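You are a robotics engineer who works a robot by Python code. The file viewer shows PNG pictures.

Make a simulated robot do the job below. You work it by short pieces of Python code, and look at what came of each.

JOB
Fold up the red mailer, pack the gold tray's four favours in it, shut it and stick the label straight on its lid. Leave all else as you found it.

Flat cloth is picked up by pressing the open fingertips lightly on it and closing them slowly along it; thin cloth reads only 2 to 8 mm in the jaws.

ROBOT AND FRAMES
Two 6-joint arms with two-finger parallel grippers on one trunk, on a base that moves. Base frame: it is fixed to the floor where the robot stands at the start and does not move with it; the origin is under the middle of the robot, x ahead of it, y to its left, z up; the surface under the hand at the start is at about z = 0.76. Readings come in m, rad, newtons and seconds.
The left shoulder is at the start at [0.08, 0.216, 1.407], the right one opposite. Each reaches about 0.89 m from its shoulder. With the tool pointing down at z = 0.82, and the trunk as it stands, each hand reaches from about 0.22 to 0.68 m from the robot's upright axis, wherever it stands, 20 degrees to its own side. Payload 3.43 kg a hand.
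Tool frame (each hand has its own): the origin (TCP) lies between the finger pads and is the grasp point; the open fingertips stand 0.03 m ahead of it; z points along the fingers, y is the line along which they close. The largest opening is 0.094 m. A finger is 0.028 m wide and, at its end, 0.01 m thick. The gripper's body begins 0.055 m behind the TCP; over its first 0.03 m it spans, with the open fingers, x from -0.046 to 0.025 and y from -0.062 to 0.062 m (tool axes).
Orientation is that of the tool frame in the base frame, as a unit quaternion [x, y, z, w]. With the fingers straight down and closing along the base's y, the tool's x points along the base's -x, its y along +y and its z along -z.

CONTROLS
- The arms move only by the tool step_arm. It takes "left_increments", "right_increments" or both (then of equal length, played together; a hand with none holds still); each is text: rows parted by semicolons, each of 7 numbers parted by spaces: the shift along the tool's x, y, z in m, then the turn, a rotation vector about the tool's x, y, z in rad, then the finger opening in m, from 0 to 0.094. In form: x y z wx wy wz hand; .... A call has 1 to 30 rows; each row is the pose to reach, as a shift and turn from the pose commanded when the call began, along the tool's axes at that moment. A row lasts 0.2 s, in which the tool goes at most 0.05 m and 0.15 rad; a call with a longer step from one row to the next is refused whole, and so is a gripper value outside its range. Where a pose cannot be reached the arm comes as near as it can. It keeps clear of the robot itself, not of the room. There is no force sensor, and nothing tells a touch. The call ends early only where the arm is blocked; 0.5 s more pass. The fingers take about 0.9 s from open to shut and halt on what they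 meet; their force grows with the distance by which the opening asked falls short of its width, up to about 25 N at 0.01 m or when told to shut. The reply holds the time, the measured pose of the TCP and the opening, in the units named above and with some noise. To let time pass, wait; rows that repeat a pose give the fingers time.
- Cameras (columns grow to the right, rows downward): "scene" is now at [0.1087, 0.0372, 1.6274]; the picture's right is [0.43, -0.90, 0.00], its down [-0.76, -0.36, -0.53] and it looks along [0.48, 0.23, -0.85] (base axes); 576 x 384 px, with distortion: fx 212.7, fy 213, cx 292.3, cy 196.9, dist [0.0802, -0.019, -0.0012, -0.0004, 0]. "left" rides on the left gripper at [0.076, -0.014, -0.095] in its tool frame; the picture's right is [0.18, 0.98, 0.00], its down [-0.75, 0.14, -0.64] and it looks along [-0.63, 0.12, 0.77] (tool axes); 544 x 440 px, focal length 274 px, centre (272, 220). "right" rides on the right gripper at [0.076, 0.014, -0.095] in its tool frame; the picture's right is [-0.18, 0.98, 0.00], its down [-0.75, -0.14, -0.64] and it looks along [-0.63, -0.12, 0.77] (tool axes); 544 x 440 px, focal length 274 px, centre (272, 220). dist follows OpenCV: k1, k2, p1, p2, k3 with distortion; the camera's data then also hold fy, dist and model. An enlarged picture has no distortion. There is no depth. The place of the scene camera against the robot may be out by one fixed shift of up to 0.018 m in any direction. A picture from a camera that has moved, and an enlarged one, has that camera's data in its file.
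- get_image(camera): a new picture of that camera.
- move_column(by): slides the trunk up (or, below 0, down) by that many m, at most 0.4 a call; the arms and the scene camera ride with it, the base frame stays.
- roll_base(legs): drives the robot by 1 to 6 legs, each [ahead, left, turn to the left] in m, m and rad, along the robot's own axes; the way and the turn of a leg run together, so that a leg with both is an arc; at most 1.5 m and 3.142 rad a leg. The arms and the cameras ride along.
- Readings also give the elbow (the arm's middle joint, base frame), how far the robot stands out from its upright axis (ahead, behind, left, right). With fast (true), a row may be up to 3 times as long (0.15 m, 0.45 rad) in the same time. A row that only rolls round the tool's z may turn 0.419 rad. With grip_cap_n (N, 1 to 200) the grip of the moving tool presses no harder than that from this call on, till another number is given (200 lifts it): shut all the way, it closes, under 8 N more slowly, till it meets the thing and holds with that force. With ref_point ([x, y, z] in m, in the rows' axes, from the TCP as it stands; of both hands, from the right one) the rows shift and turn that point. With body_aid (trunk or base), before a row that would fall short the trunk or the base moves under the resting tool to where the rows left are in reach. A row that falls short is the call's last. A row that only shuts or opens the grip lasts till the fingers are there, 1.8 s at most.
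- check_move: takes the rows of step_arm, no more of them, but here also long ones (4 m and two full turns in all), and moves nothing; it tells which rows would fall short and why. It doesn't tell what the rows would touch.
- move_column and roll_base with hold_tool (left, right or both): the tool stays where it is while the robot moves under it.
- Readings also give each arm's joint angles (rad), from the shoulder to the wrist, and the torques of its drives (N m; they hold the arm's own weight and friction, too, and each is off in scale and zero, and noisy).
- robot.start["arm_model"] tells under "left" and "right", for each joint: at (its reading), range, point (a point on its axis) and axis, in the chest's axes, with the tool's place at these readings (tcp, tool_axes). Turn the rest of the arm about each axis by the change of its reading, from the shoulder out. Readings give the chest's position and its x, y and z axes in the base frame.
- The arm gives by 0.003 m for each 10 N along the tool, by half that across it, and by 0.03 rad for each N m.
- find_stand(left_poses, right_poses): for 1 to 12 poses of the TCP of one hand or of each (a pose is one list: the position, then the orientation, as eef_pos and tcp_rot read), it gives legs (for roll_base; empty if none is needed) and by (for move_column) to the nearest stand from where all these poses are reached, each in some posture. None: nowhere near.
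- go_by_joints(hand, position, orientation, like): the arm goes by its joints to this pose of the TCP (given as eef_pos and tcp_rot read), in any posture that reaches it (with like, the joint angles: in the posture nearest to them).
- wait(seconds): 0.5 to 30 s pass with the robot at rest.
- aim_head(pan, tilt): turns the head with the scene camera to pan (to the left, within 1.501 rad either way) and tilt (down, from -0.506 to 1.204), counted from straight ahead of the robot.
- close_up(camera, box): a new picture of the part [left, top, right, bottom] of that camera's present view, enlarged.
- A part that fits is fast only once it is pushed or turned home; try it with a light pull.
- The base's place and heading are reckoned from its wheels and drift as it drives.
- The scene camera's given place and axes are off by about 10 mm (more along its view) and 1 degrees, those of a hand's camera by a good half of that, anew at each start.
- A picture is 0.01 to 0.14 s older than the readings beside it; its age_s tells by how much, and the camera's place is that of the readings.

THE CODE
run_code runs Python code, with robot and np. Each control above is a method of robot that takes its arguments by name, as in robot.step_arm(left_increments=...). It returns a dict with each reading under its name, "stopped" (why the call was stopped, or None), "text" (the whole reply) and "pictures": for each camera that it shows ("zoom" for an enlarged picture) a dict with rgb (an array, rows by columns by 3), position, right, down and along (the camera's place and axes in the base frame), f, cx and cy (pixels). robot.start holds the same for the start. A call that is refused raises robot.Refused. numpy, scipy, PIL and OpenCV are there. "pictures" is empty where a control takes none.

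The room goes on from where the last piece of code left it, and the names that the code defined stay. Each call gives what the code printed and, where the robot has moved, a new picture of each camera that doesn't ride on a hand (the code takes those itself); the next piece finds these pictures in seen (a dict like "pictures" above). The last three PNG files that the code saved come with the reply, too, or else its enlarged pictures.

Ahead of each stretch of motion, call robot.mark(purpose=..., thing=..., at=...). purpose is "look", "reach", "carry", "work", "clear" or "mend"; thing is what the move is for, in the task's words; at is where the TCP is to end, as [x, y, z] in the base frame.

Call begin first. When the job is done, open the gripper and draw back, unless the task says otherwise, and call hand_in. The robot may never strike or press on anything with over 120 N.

Request:
begin()

```text
The code runs in /workdir/runs/start0.
time_s: 0.0
left_eef_pos: [0.3491, 0.4562, 0.9447]
left_tcp_rot: [0.0, 1.0, 0.0, 0.002]
left_finger_gap: 0.0939
left_joint angles: [0.728, 0.054, 0.0, 1.96, 0.002, -2.011, -0.726]
left_joint torques: [-0.03, 9.29, 0.16, 7.32, -0.05, 0.04, -0.04]
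left_elbow: [0.1218, 0.2516, 1.0471]
right_eef_pos: [0.4608, 0.0117, 0.8714]
right_tcp_rot: [0.0, 1.0, 0.0, -0.001]
right_finger_gap: 0.094
right_joint angles: [-0.538, 0.243, 0.0, 1.482, 0.0, -1.724, 0.538]
right_joint torques: [-0.19, 11.7, 0.24, 9.84, -0.03, -0.01, -0.02]
right_elbow: [0.1865, -0.1536, 1.0652]
trunk travel left (down, up): [-0.739, 0.101]
robot x, y, heading: [0.0004, 0.0015, -0.004]
stands out: [0.513, 0.332, 0.517, 0.311]
chest position: [-0.0001, -0.0007, 1.4073]
chest axes: [[1.0, 0.0, -0.0002], [0.0, 1.0, -0.0001], [0.0002, 0.0001, 1.0]]
head pan, tilt: [0.442, 1.009]
at 0 s; pictures: scene
```

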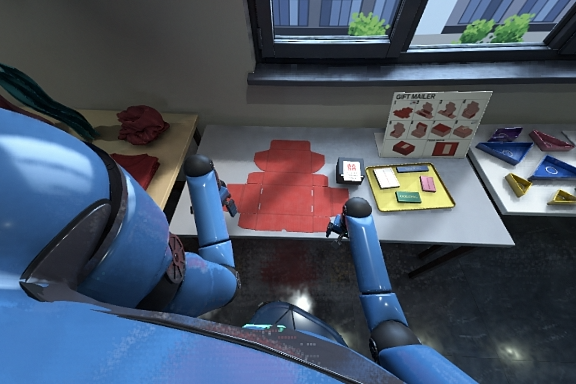

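```python
from PIL import Image
import json
print(robot.start.keys())
print({k:(v if k!='pictures' else None) for k,v in robot.start.items()})
def save(p,name):
    Image.fromarray(p['rgb']).save(name)
r=robot.close_up(camera='scene',box=[370,85,500,165]); pc=r['pictures']['zoom']; save(pc,'card.png'); print({k:v for k,v in pc.items() if k!='rgb'},pc['rgb'].shape)
r=robot.close_up(camera='scene',box=[205,130,375,245]); pm=r['pictures']['zoom']; save(pm,'mailer.png'); print({k:v for k,v in pm.items() if k!='rgb'},pm['rgb'].shape)
r=robot.close_up(camera='scene',box=[325,140,465,230]); pt=r['pictures']['zoom']; save(pt,'tray.png'); print({k:v for k,v in pt.items() if k!='rgb'},pt['rgb'].shape)
```

```text
dict_keys(['stopped', 'text', 'time_s', 'left_eef_pos', 'left_tcp_rot', 'left_finger_gap', 'left_joint angles', 'left_joint torques', 'left_elbow', 'right_eef_pos', 'right_tcp_rot', 'right_finger_gap', 'right_joint angles', 'right_joint torques', 'right_elbow', 'trunk travel left (down, up)', 'robot x, y, heading', 'stands out', 'chest position', 'chest axes', 'head pan, tilt', 'pictures', 'arm_model'])
{'stopped': None, 'text': 'time_s: 0.0\nleft_eef_pos: [0.3491, 0.4562, 0.9447]\nleft_tcp_rot: [0.0, 1.0, 0.0, 0.002]\nleft_finger_gap: 0.0939\nleft_joint angles: [0.728, 0.054, 0.0, 1.96, 0.002, -2.011, -0.726]\nleft_joint torques: [-0.03, 9.29, 0.16, 7.32, -0.05, 0.04, -0.04]\nleft_elbow: [0.1218, 0.2516, 1.0471]\nright_eef_pos: [0.4608, 0.0117, 0.8714]\nright_tcp_rot: [0.0, 1.0, 0.0, -0.001]\nright_finger_gap: 0.094\nright_joint angles: [-0.538, 0.243, 0.0, 1.482, 0.0, -1.724, 0.538]\nright_joint torques: [-0.19, 11.7, 0.24, 9.84, -0.03, -0.01, -0.02]\nright_elbow: [0.1865, -0.1536, 1.0652]\ntrunk travel left (down, up): [-0.739, 0.101]\nrobot x, y, heading: [0.0004, 0.0015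, -0.004]\nstands out: [0.513, 0.332, 0.517, 0.311]\nchest position: [-0.0001, -0.0007, 1.4073]\nchest axes: [[1.0, 0.0, -0.0002], [0.0, 1.0, -0.0001], [0.0002, 0.0001, 1.0]]\nhead pan, tilt: [0.442, 1.009]', 'time_s': 0.0, 'left_eef_pos': [0.3491, 0.4562, 0.9447], 'left_tcp_rot': [0.0, 1.0, 0.0, 0.002], 'left_finger_gap': 0.0939, 'left_joint angles': [0.728, 0.054, 0.0, 1.96, 0.002, -2.011, -0.726], 'left_joint torques': [-0.03, 9.29, 0.16, 7.32, -0.05, 0.04, -0.04], 'left_elbow': [0.1218, 0.2516, 1.0471], 'right_eef_pos': [0.4608, 0.0117, 0.8714], 'right_tcp_rot': [0.0, 1.0, 0.0, -0.001], 'right_finger_gap': 0.094, 'right_joint angles': [-0.538, 0.243, 0.0, 1.482, 0.0, -1.724, 0.538], 'right_joint torques': [-0.19, 11.7, 0.24, 9.84, -0.03, -0.01, -0.02], 'right_elbow': [0.1865, -0.1536, 1.0652], 'trunk travel left (down, up)': [-0.739, 0.101], 'robot x, y, heading': [0.0004, 0.0015, -0.004], 'stands out': [0.513, 0.332, 0.517, 0.311], 'chest position': [-0.0001, -0.0007, 1.4073], 'chest axes': [[1.0, 0.0, -0.0002], [0.0, 1.0, -0.0001], [0.0002, 0.0001, 1.0]], 'head pan, tilt': [0.442, 1.009], 'pictures': None, 'arm_model': {'left': {'at': [0.72745, 0.05428, 0.0, 1.95931, 0.00105, -2.0101, -0.72641], 'range': [[-1.8675, 1.8675], [-1.15192, 2.16421], [0.0, 0.0], [0.03491, 2.56563], [-2.86234, 2.86234], [-2.00713, 2.00713], [-3.00197, 3.00197]], 'point': [[0.0797, 0.2155, 0.1021], [0.0797, 0.2155, 0.0002], [0.0842, 0.2194, -0.1083], [0.1221, 0.2532, -0.3596], [0.2025, 0.3248, -0.3495], [0.3482, 0.4545, -0.2569], [0.3485, 0.4546, -0.3269]], 'axis': [[-0.0002, -0.0001, 1.0], [0.6649, -0.7469, 0.0001], [0.0, 0.0, 0.0], [0.6649, -0.7469, 0.0001], [-0.6748, -0.6007, -0.4287], [0.6646, -0.7472, 0.001], [-0.0035, -0.0018, 1.0]], 'slides': [False, False, False, False, False, False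, False], 'tcp': [0.349, 0.4549, -0.4619], 'tool_axes': [[-1.0, -0.0005, -0.0035], [-0.0005, 1.0, 0.0018], [0.0035, 0.0018, -1.0]]}, 'right': {'at': [-0.53756, 0.2433, 0.0, 1.48109, 0.0, -1.72439, 0.53774], 'range': [[-1.8675, 1.8675], [-1.15192, 2.16421], [0.0, 0.0], [0.03491, 2.56563], [-2.86234, 2.86234], [-2.00713, 2.00713], [-3.00197, 3.00197]], 'point': [[0.0797, -0.2158, 0.1021], [0.0797, -0.2158, 0.0002], [0.1023, -0.2023, -0.1053], [0.1857, -0.1526, -0.3426], [0.2768, -0.0983, -0.3636], [0.4601, 0.011, -0.3306], [0.4601, 0.011, -0.4006]], 'axis': [[0.0002, 0.0001, -1.0], [0.5121, -0.8589, 0.0], [0.0, 0.0, 0.0], [0.5121, -0.8589, 0.0], [0.8488, 0.506, 0.1531], [0.5121, -0.8589, 0.0001], [0.0002, 0.0001, -1.0]], 'slides': [False, False, False, False, False, False, False], 'tcp': [0.4601, 0.011, -0.5356], 'tool_axes': [[-1.0, 0.0001, -0.0002], [0.0001, 1.0, 0.0001], [0.0002, 0.0001, -1.0]]}}}
{'position': array([0.1087, 0.0372, 1.6274]), 'right': array([ 0.428 , -0.9038,  0.    ]), 'down': array([-0.7649, -0.3622, -0.5326]), 'along': array([ 0.4814,  0.2279, -0.8464]), 'f': 1009.1, 'cx': -358.4, 'cy': 520.3, 'age_s': 0.102} (384, 576, 3)
{'position': array([0.1087, 0.0372, 1.6274]), 'right': array([ 0.428 , -0.9038,  0.    ]), 'down': array([-0.7649, -0.3622, -0.5326]), 'along': array([ 0.4814,  0.2279, -0.8464]), 'f': 715.4, 'cx': 295.3, 'cy': 222.8, 'age_s': 0.102} (384, 576, 3)
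{'position': array([0.1087, 0.0372, 1.6274]), 'right': array([ 0.428 , -0.9038,  0.    ]), 'down': array([-0.7649, -0.3622, -0.5326]), 'along': array([ 0.4814,  0.2279, -0.8464]), 'f': 914.0, 'cx': -138.2, 'cy': 242.2, 'age_s': 0.102} (384, 576, 3)
at 0 s; pictures: card.png, mailer.png, tray.png
```

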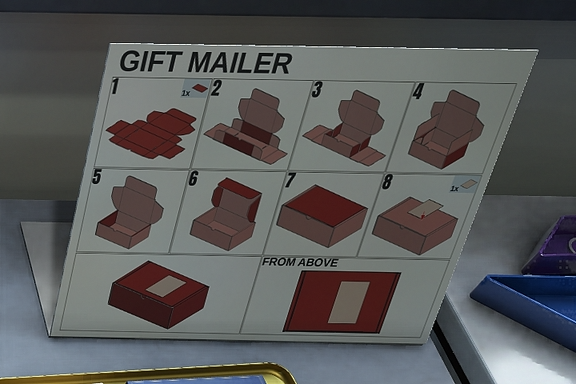

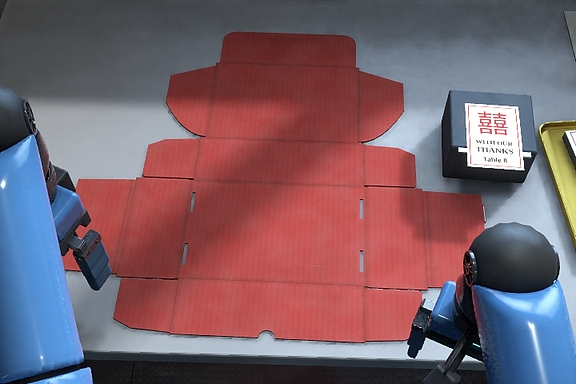

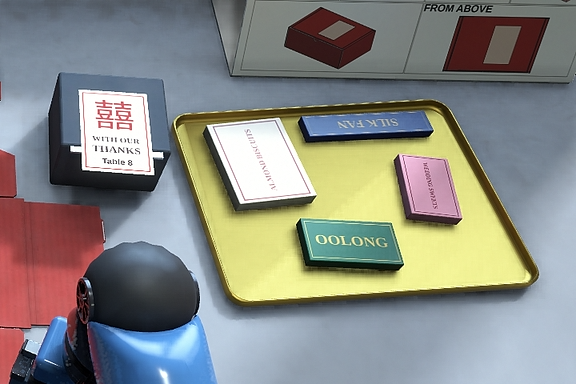

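```python
def zoom(box,name,cam='scene',sc=2):
    r=robot.close_up(camera=cam,box=box); p=r['pictures']['zoom']
    im=Image.fromarray(p['rgb']); im=im.resize((im.width*sc,im.height*sc),Image.LANCZOS); im.save(name); return p
zoom([384,98,440,135],'c1.png');zoom([432,98,490,136],'c2.png');zoom([380,118,440,158],'c3.png')
```

```text
at 0 s; pictures: c1.png, c2.png, c3.png
```

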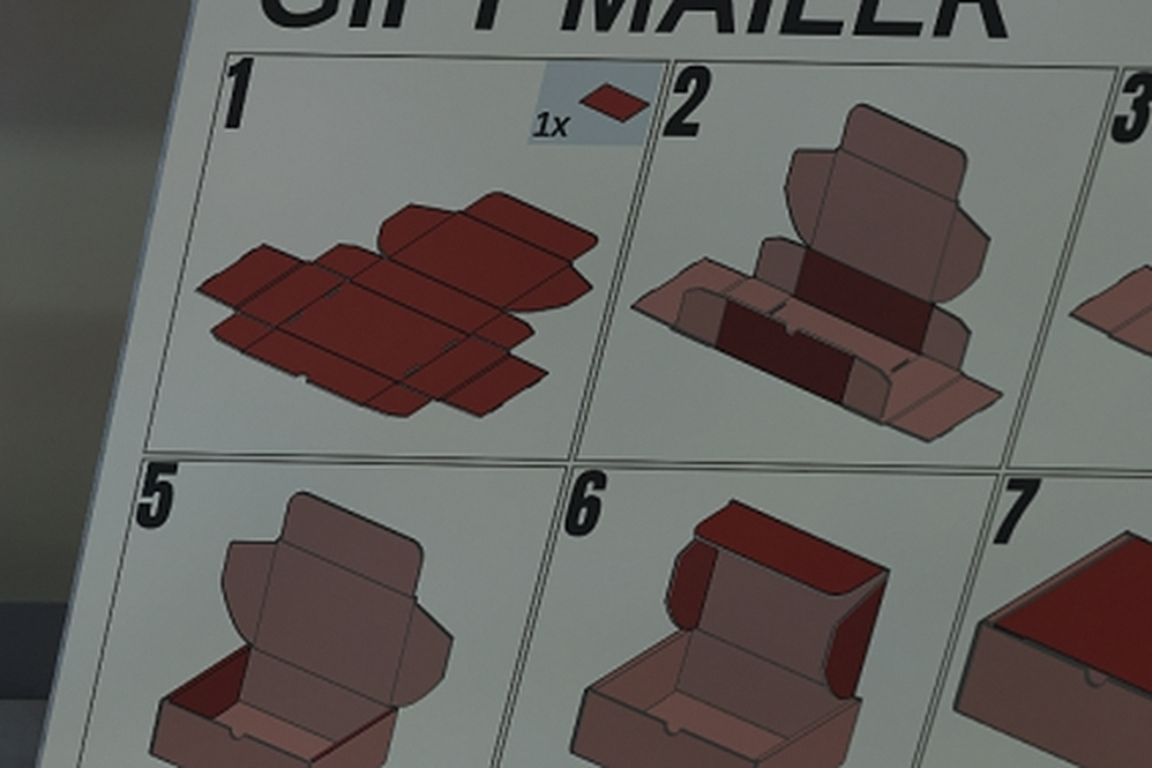

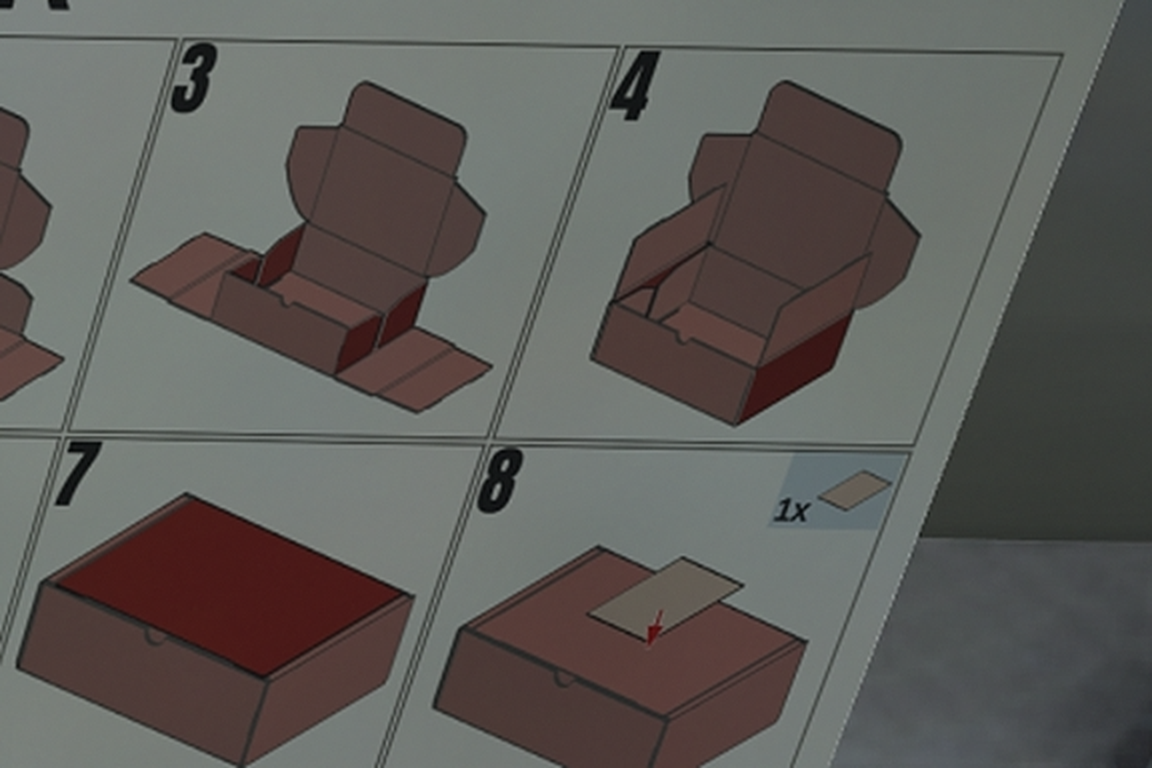

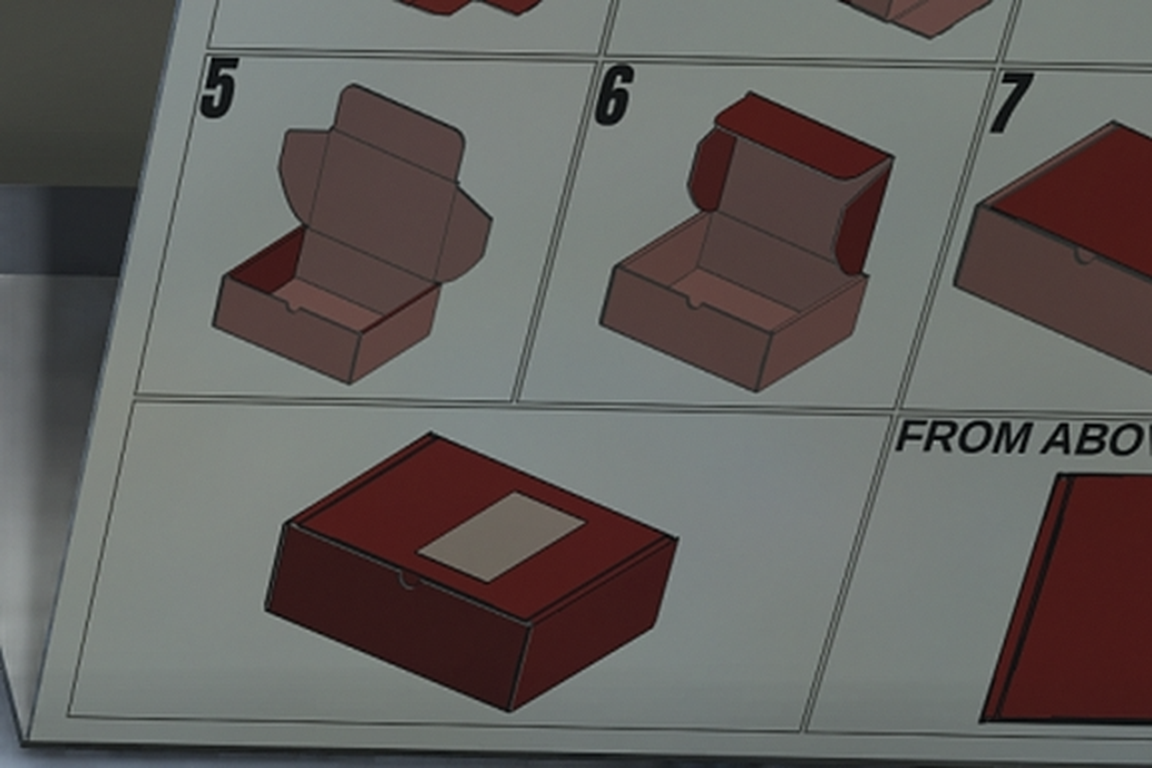

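```python
zoom([425,118,485,160],'c4.png')
for c in ['left','right']:
    r=robot.get_image(camera=c); p=r['pictures'][c]; Image.fromarray(p['rgb']).resize((1088,880),Image.LANCZOS).save(c+'.png'); print({k:v for k,v in p.items() if k!='rgb'})
    globals()['p0'+c]=p
print({k:v for k,v in robot.start['pictures']['scene'].items() if k!='rgb'})
```

```text
{'position': array([0.2734, 0.4428, 1.0394]), 'right': array([-0.1848,  0.9828,  0.0035]), 'down': array([0.7519, 0.139 , 0.6444]), 'along': array([ 0.6329,  0.1218, -0.7646]), 'f': 273.9, 'cx': 272.0, 'cy': 220.0, 'age_s': 0.106}
{'position': array([0.384 , 0.0276, 0.9664]), 'right': array([0.1855, 0.9827, 0.0011]), 'down': array([ 0.7526, -0.1428,  0.6429]), 'along': array([ 0.6319, -0.1184, -0.766 ]), 'f': 273.9, 'cx': 272.0, 'cy': 220.0, 'age_s': 0.094}
{'position': array([0.1087, 0.0372, 1.6274]), 'right': array([ 0.428 , -0.9038,  0.    ]), 'down': array([-0.7649, -0.3622, -0.5326]), 'along': array([ 0.4814,  0.2279, -0.8464]), 'f': 212.7, 'cx': 292.3, 'cy': 196.9, 'fy': 213.0, 'dist': array([ 0.0802, -0.019 , -0.0012, -0.0004,  0.    ]), 'model': 'radial', 'age_s': 0.102}
at 0 s; pictures: c4.png, left.png, right.png
```

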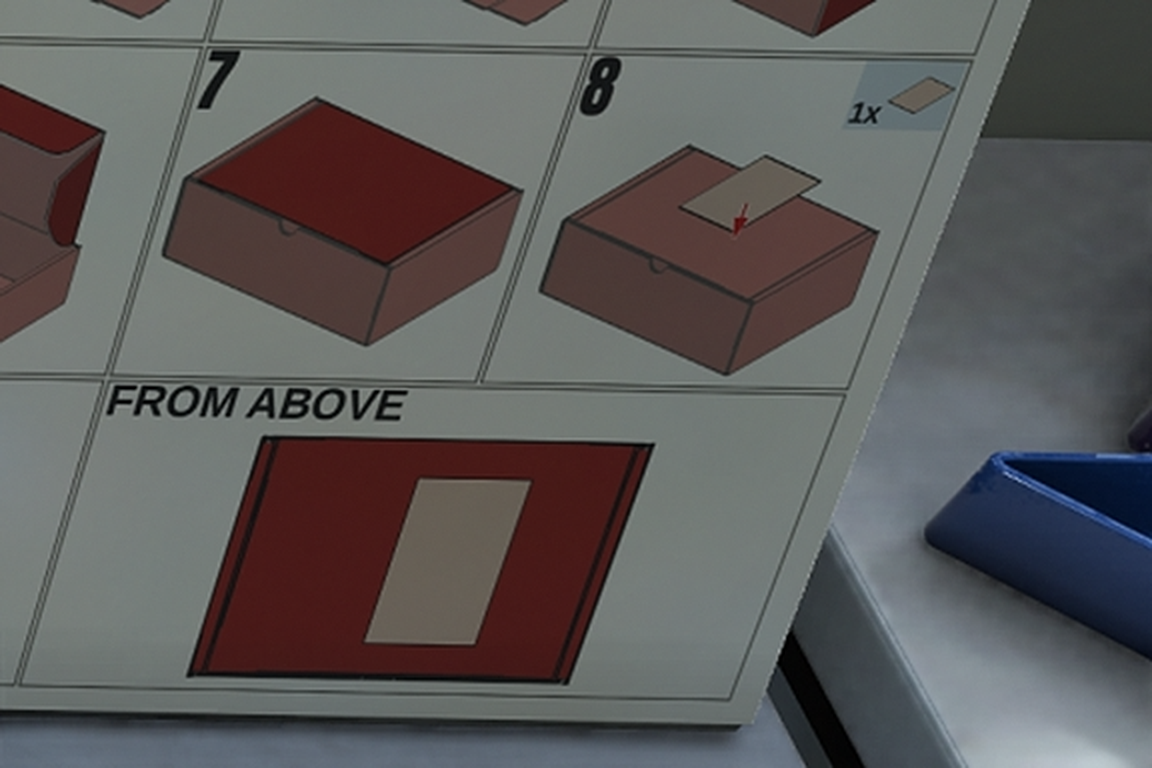

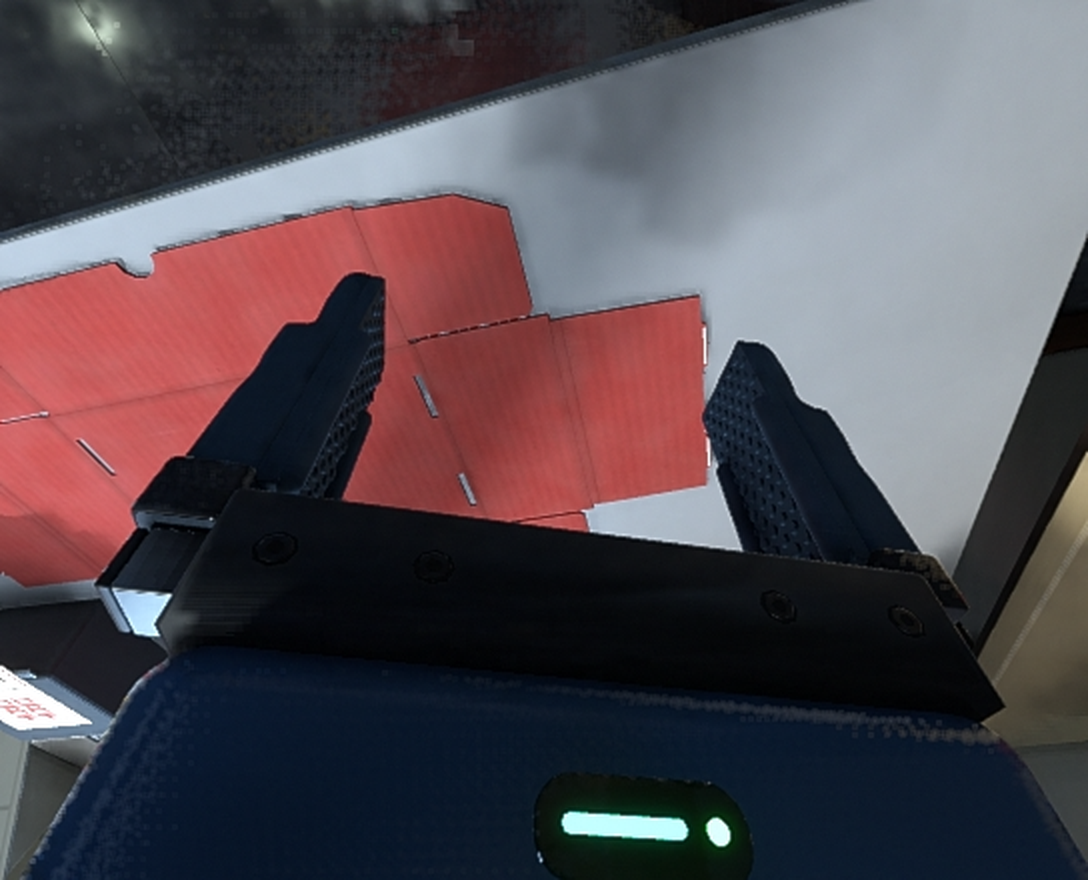

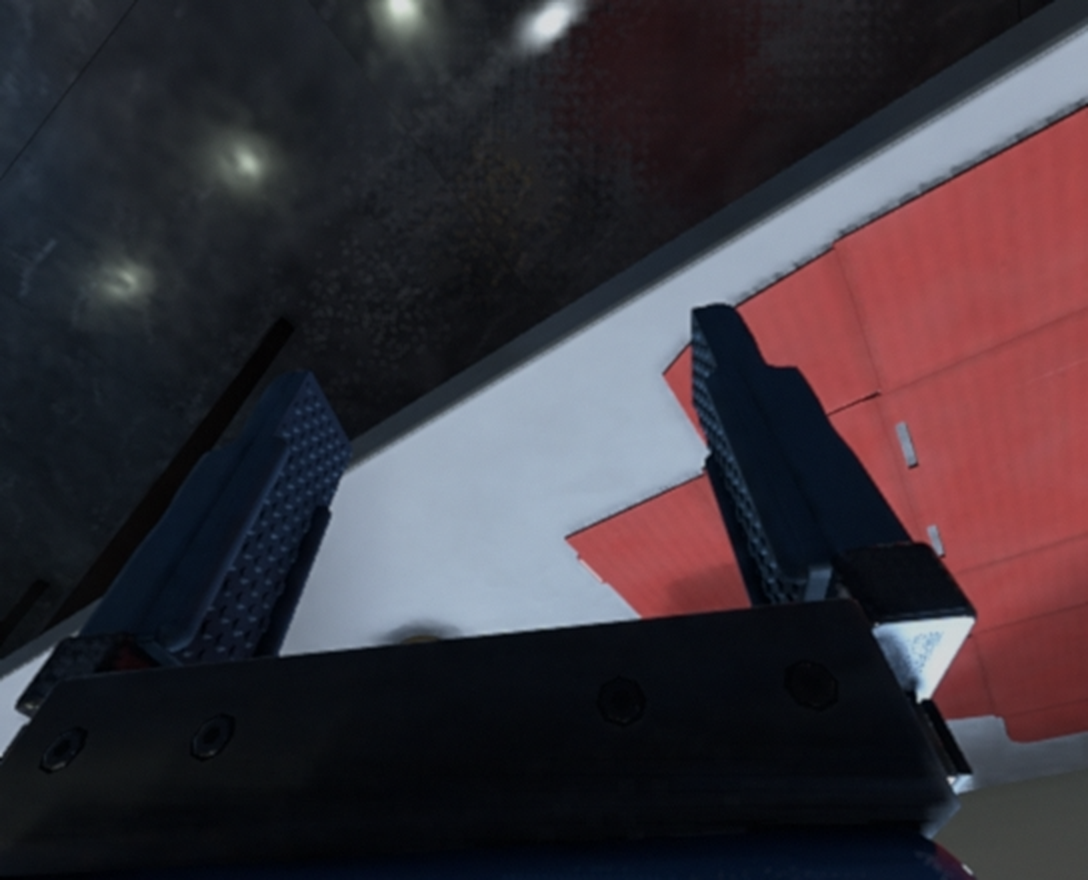

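```python
import cv2
from scipy.spatial.transform import Rotation as Rot
def proj(p,X):
    X=np.asarray(X,float); d=X-p['position']
    x=d@p['right']; y=d@p['down']; z=d@p['along']
    xn=x/z; yn=y/z
    if 'dist' in p and p.get('dist') is not None:
        k1,k2,p1,p2,k3=p['dist']; r2=xn*xn+yn*yn; rad=1+k1*r2+k2*r2*r2+k3*r2**3
        xn,yn=xn*rad+2*p1*xn*yn+p2*(r2+2*xn*xn), yn*rad+p1*(r2+2*yn*yn)+2*p2*xn*yn
    return np.stack([p['f']*xn+p['cx'],p.get('fy',p['f'])*yn+p['cy']],-1)
def ray(p,u,v):
    if 'dist' in p and p.get('dist') is not None:
        K=np.array([[p['f'],0,p['cx']],[0,p.get('fy',p['f']),p['cy']],[0,0,1]])
        xn,yn=cv2.undistortPoints(np.array([[[u,v]]],float),K,np.array(p['dist']))[0,0]
    else:
        xn=(u-p['cx'])/p['f']; yn=(v-p['cy'])/p['f']
    d=xn*p['right']+yn*p['down']+p['along']; return d/np.linalg.norm(d)
def hit(p,u,v,z):
    d=ray(p,u,v); t=(z-p['position'][2])/d[2]; return p['position']+t*d
def tri(obs):
    A=np.zeros((3,3)); b=np.zeros(3)
    for p,u,v in obs:
        d=ray(p,u,v); M=np.eye(3)-np.outer(d,d); A+=M; b+=M@p['position']
    X=np.linalg.solve(A,b)
    return X,[float(np.linalg.norm(np.cross(X-p['position'],ray(p,u,v)))) for p,u,v in obs]
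def ortho(pics,org,ang,ur,vr,z,res=0.0005):
    # u axis: to the right (picture), v axis: ahead
    e_v=np.array([np.cos(ang),np.sin(ang),0]); e_u=np.array([np.sin(ang),-np.cos(ang),0])
    us=np.arange(ur[0],ur[1],res); vs=np.arange(vr[1],vr[0],-res)
    U,V=np.meshgrid(us,vs)
    X=np.array([org[0],org[1],z])+U[...,None]*e_u+V[...,None]*e_v
    out=np.zeros(U.shape+(3,),np.float32); W=np.zeros(U.shape,np.float32)
    for p in pics:
        uv=proj(p,X).astype(np.float32)
        h,w=p['rgb'].shape[:2]
        wt=np.clip(np.minimum(np.minimum(uv[...,0],w-1-uv[...,0]),np.minimum(uv[...,1],h-1-uv[...,1])),0,30)
        wt=wt*(((X-p['position'])@p['along'])>0)
        im=cv2.remap(p['rgb'],uv[...,0]-0.5,uv[...,1]-0.5,cv2.INTER_CUBIC).astype(np.float32)
        out+=im*wt[...,None]; W+=wt
    out/=np.maximum(W,1e-6)[...,None]
    return out.astype(np.uint8)
tiles0=[]
for x0 in [210,285,355,400]:
    for y0 in [132,178]:
        tiles0.append(robot.close_up(camera='scene',box=[x0,y0,x0+96,y0+64])['pictures']['zoom'])
print([ (t['f'],t['cx'],t['cy']) for t in tiles0])
im=ortho(tiles0[:4],[0.55,0.26],0.44,[-0.32,0.32],[-0.25,0.35],0.76)
Image.fromarray(im).save('o.png'); print(im.shape)
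```

```text
[(1288.6, 492.9, 389.1), (1282.2, 491.8, 113.3), (1288.6, 44.8, 389.1), (1282.2, 46.0, 113.3), (1294.9, -366.7, 388.6), (1288.6, -364.4, 113.4), (1306.2, -629.4, 387.7), (1304.6, -629.4, 112.9)]
(1200, 1280, 3)
at 0 s; pictures: o.png
```

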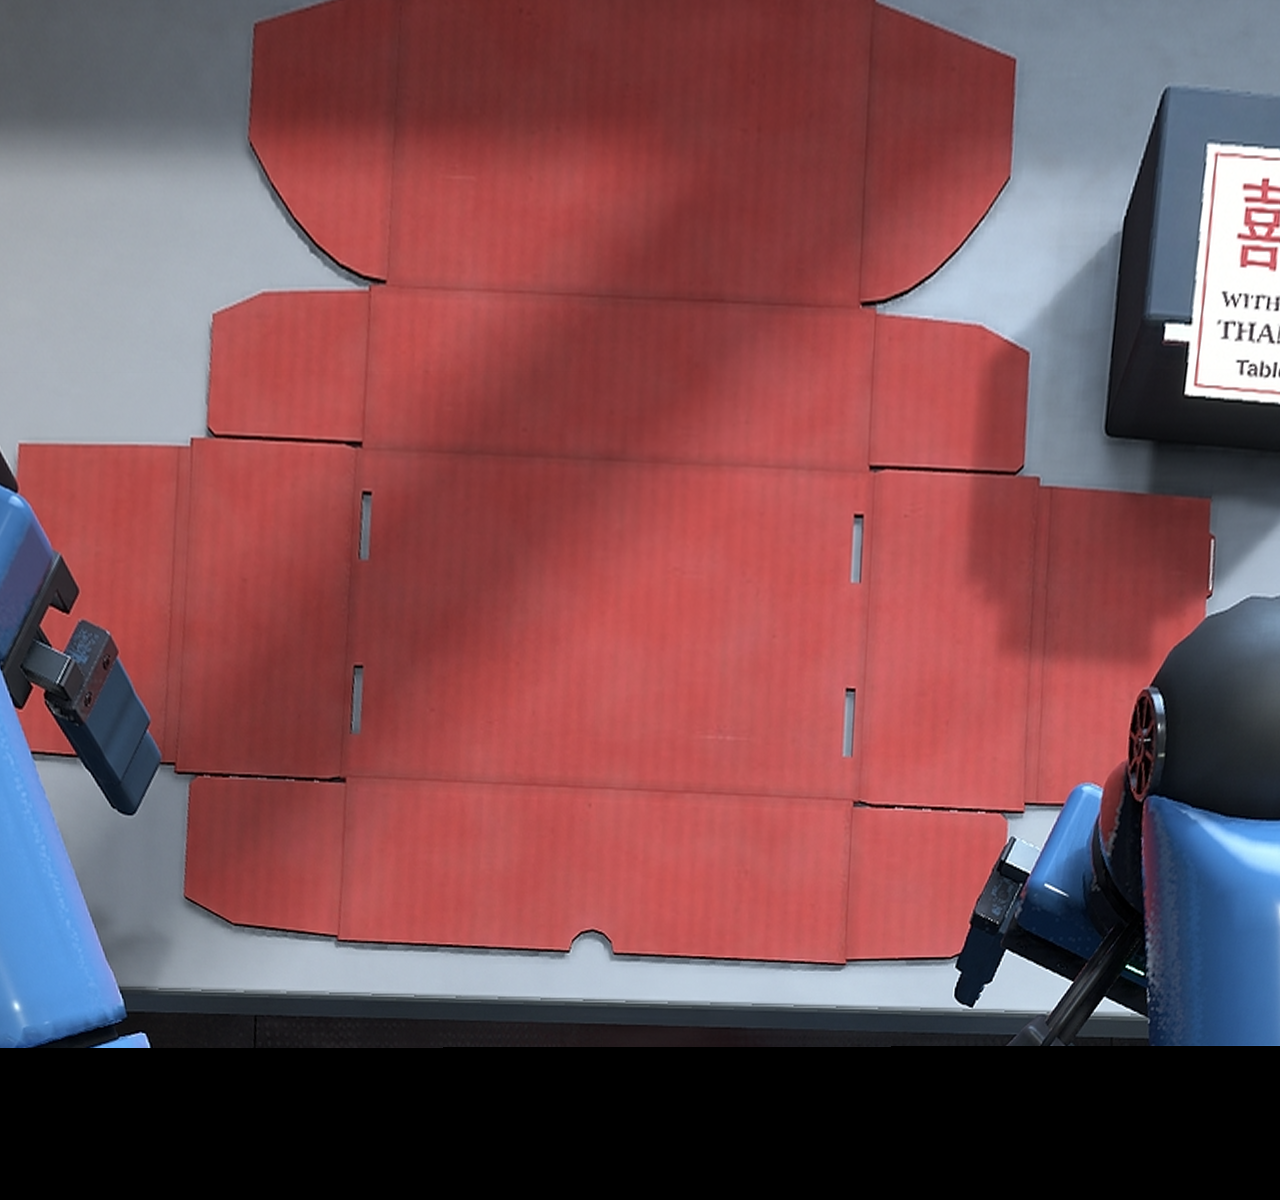

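```python
tiles0=tiles0+[robot.close_up(camera='scene',box=[245,120,341,184])['pictures']['zoom']]
im=ortho(tiles0,[0.55,0.26],0.396,[-0.36,0.36],[-0.2,0.47],0.76,res=0.0006)
Image.fromarray(im).save('o.png'); print(im.shape)
hl=[robot.close_up(camera='left',box=b)['pictures']['zoom'] for b in ([0,70,200,232],[170,70,370,232],[170,150,370,312],[0,170,200,332])]
hr=[robot.close_up(camera='right',box=b)['pictures']['zoom'] for b in ([344,40,544,202],[344,160,544,322],[260,160,460,322],[380,260,544,392])]
Image.fromarray(ortho(hl,[0.55,0.26],0.396,[-0.36,0.36],[-0.2,0.47],0.76,res=0.0006)).save('ol.png')
Image.fromarray(ortho(hr,[0.55,0.26],0.396,[-0.36,0.36],[-0.2,0.47],0.76,res=0.0006)).save('or.png')
```

```text
(1117, 1200, 3)
at 0 s; pictures: o.png, ol.png, or.png
```

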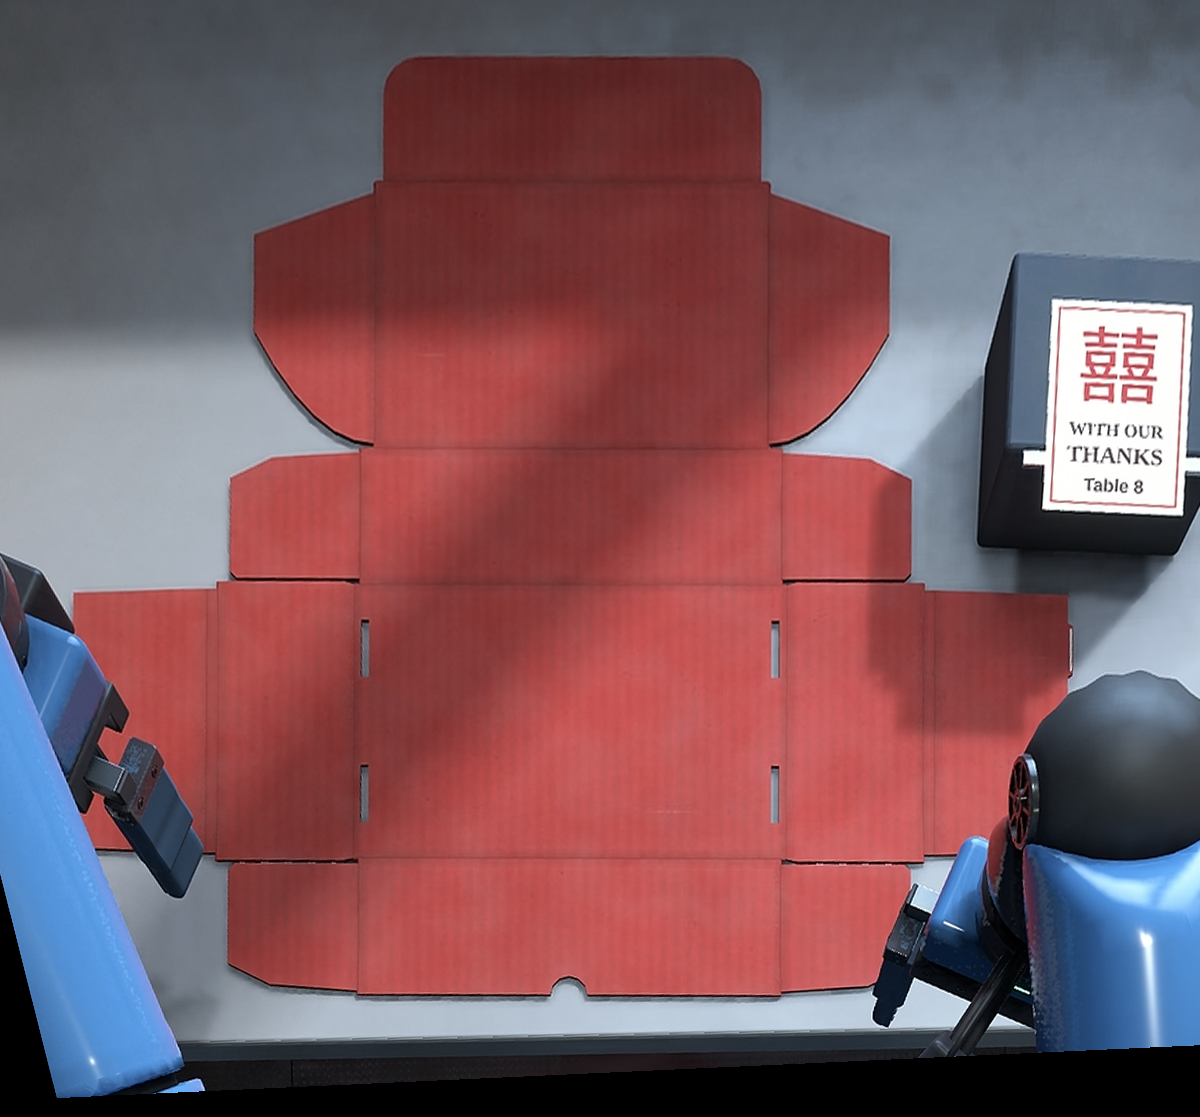

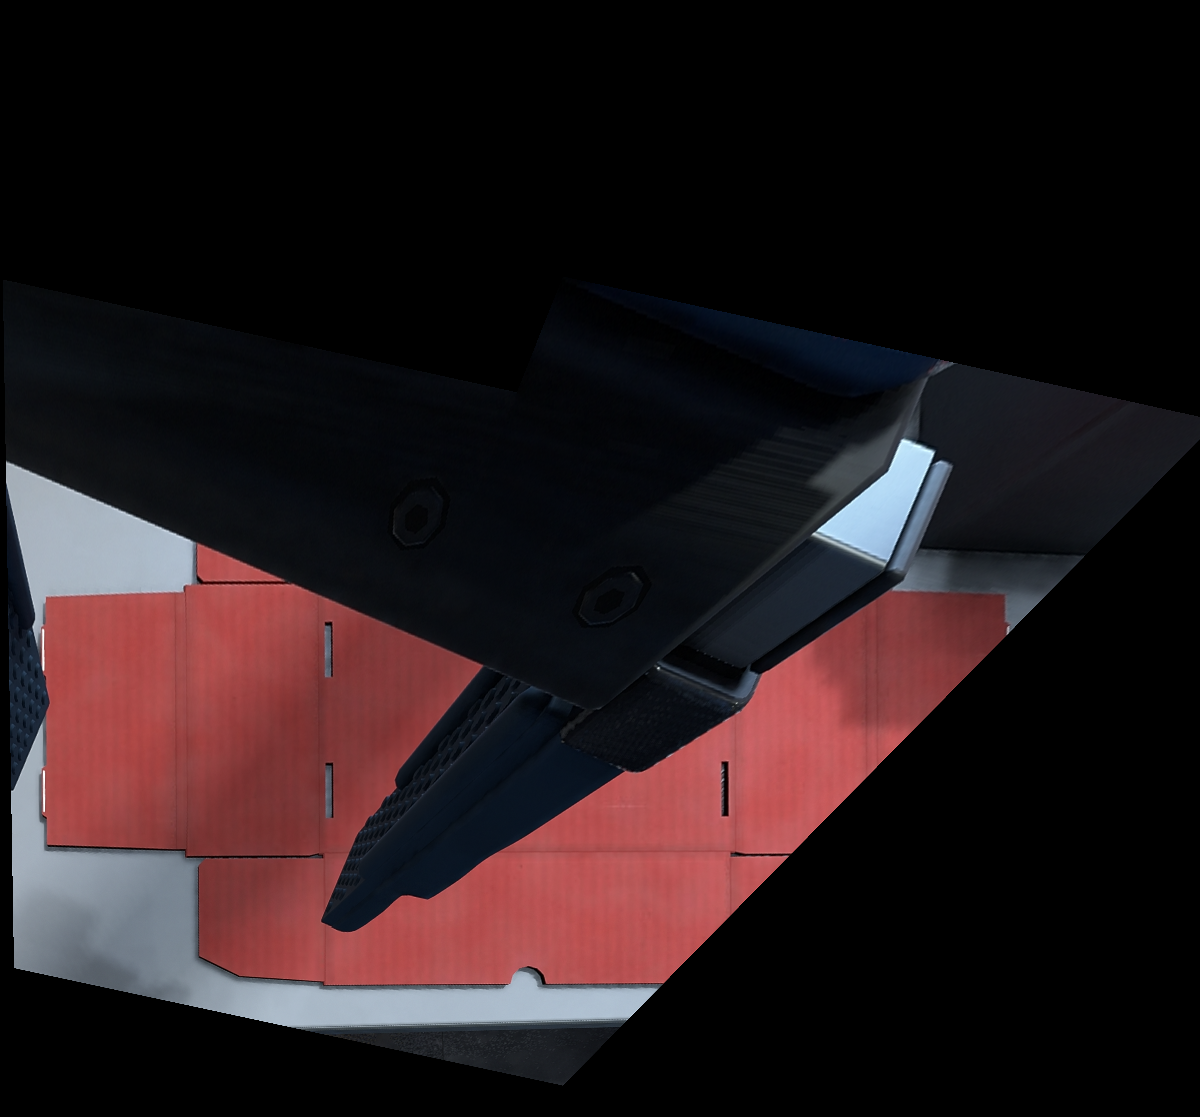

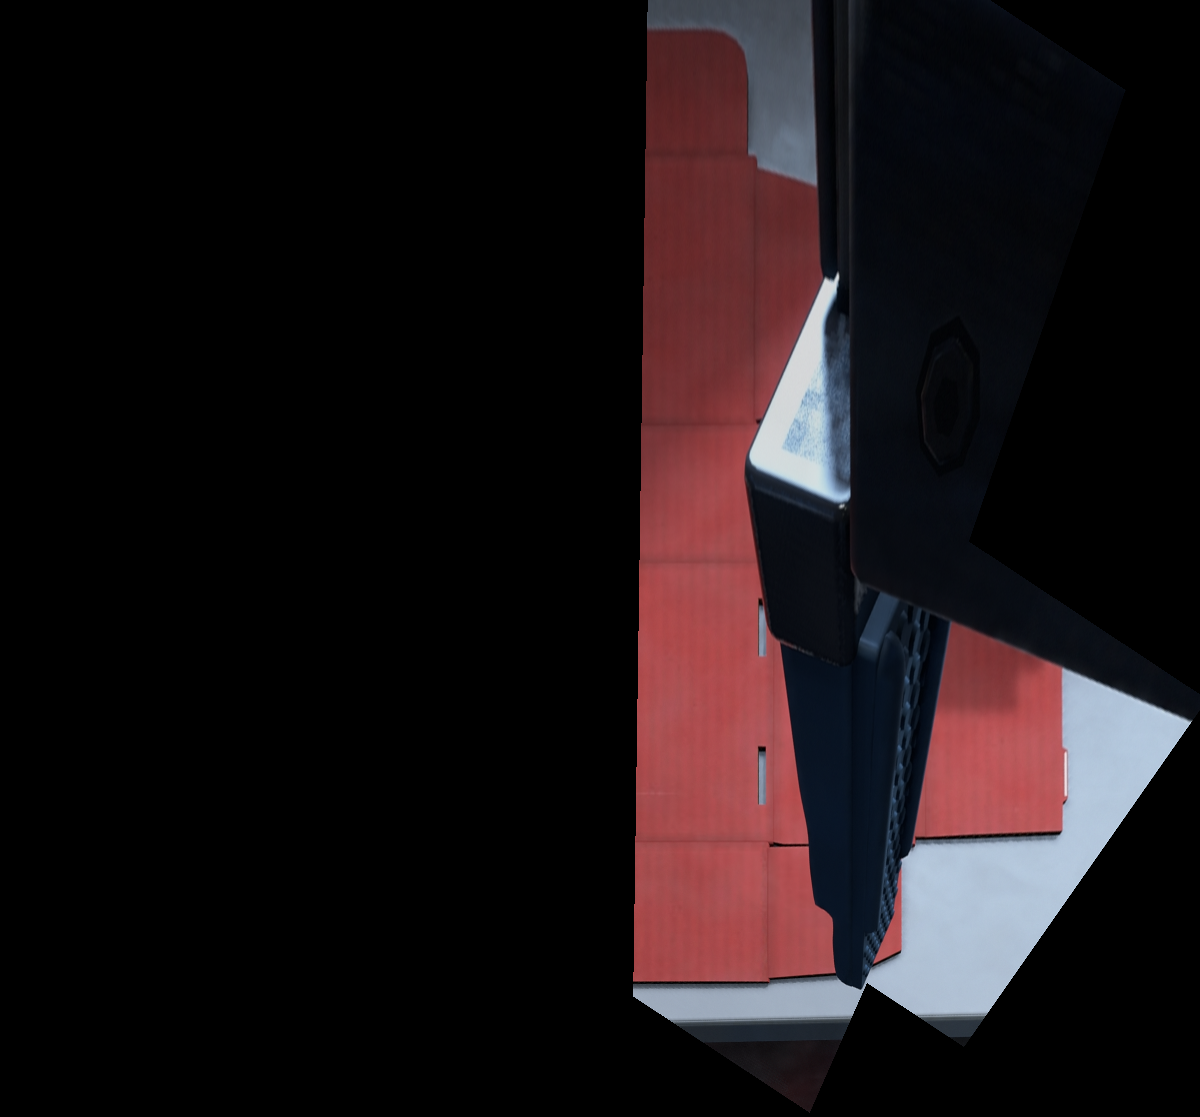

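```python
z1=zoom([230,85,370,198],'a.png','left')
z2=zoom([270,215,400,320],'b.png','right')
z3=zoom([20,90,200,235],'c.png','left')
```

```text
at 0 s; pictures: a.png, b.png, c.png
```

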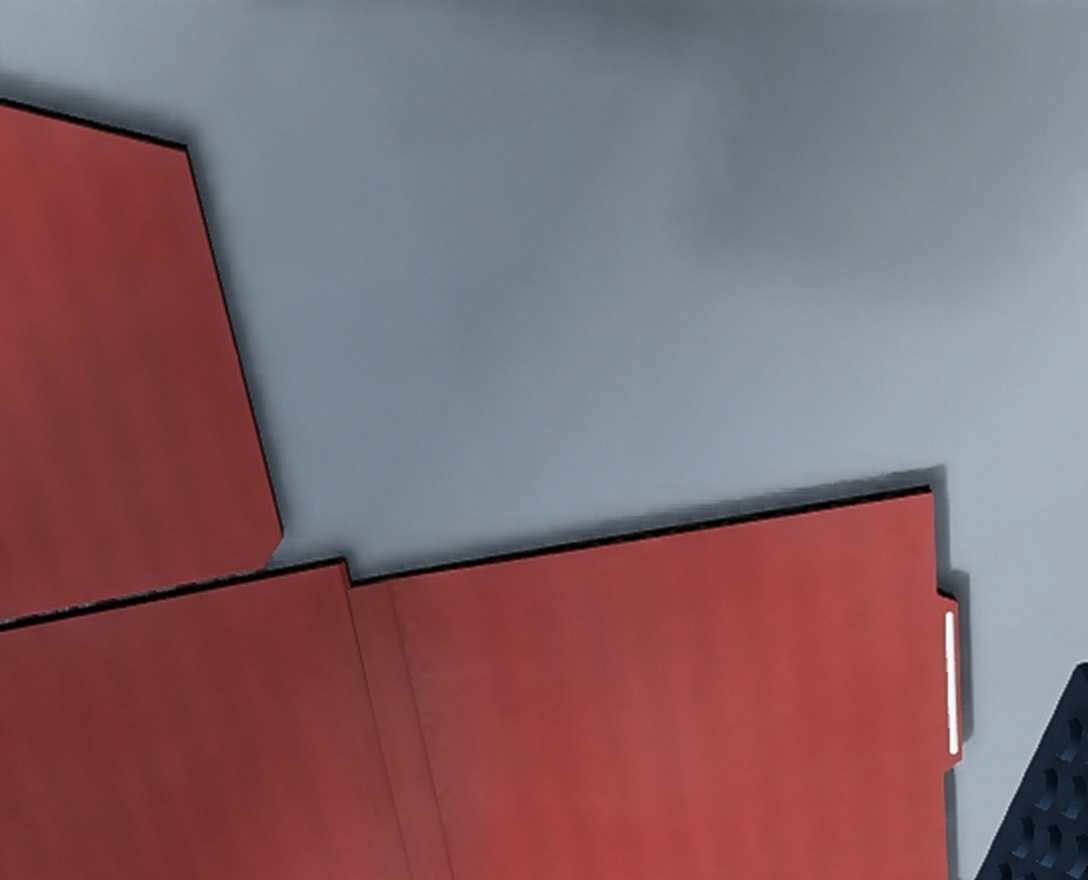

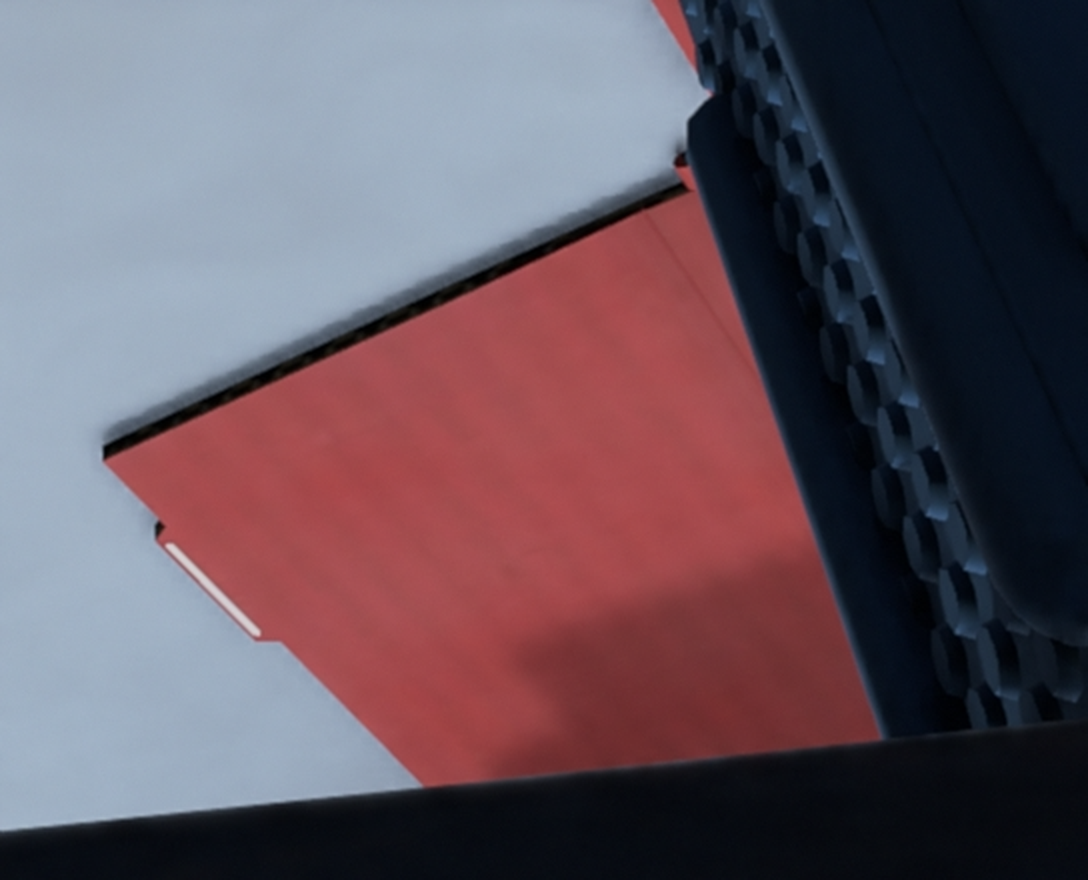

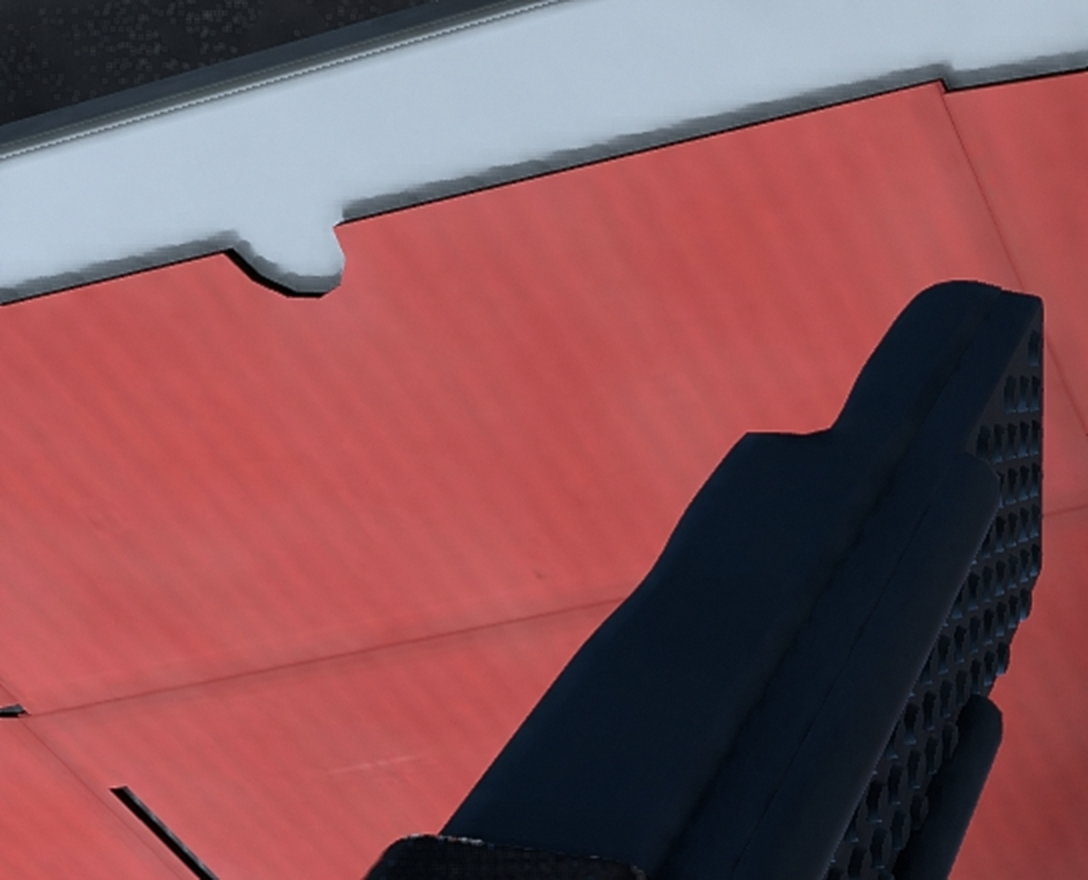

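```python
def T_of(r,h):
    T=np.eye(4); T[:3,:3]=Rot.from_quat(r[h+'_tcp_rot']).as_matrix(); T[:3,3]=r[h+'_eef_pos']; return T
r=robot.get_image(camera='left'); print(r.keys()); print(r['text'])
def draw(p,segs,name=None,sc=2,col=(0,255,0),pts=None):
    im=cv2.resize(p['rgb'],None,fx=sc,fy=sc,interpolation=cv2.INTER_CUBIC)
    for s in segs:
        s=np.array(s,float)
        if np.any((s-p['position'])@p['along']<0.01): continue
        uv=proj(p,s)*sc-0.5
        cv2.polylines(im,[np.round(uv*16).astype(np.int32)],False,col,1,cv2.LINE_AA,4)
    if name: Image.fromarray(im).save(name)
    return im
def finger_segs(T,gap):
    S=[]
    for s in (1,-1):
        y=s*gap/2; y2=s*(gap/2+0.01)
        S.append([[0.014,y,-0.03],[0.014,y,0.03],[-0.014,y,0.03],[-0.014,y,-0.03]])
        S.append([[0.014,y,0.03],[0.014,y2,0.03],[0.014,y2,0.015]])
    return [np.array(s)@T[:3,:3].T+T[:3,3] for s in S]
for h,box in (('left',[40,100,500,372]),('right',[0,120,500,424])):
    r=robot.close_up(camera=h,box=box); p=r['pictures']['zoom']
    p=dict(p); p['rgb']=np.clip((p['rgb']/255.)**0.5*255,0,255).astype(np.uint8)
    draw(p,finger_segs(T_of(robot.start,h),0.094),h+'.png')
    print(p['f'],p['cx'],p['cy'],p['position'])
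```

```text
dict_keys(['stopped', 'text', 'taken', 'pictures'])
taken
324.0 274.4 201.1 [0.2734 0.4428 1.0394]
298.1 295.9 200.6 [0.384  0.0276 0.9664]
at 0 s; pictures: left.png, right.png
```

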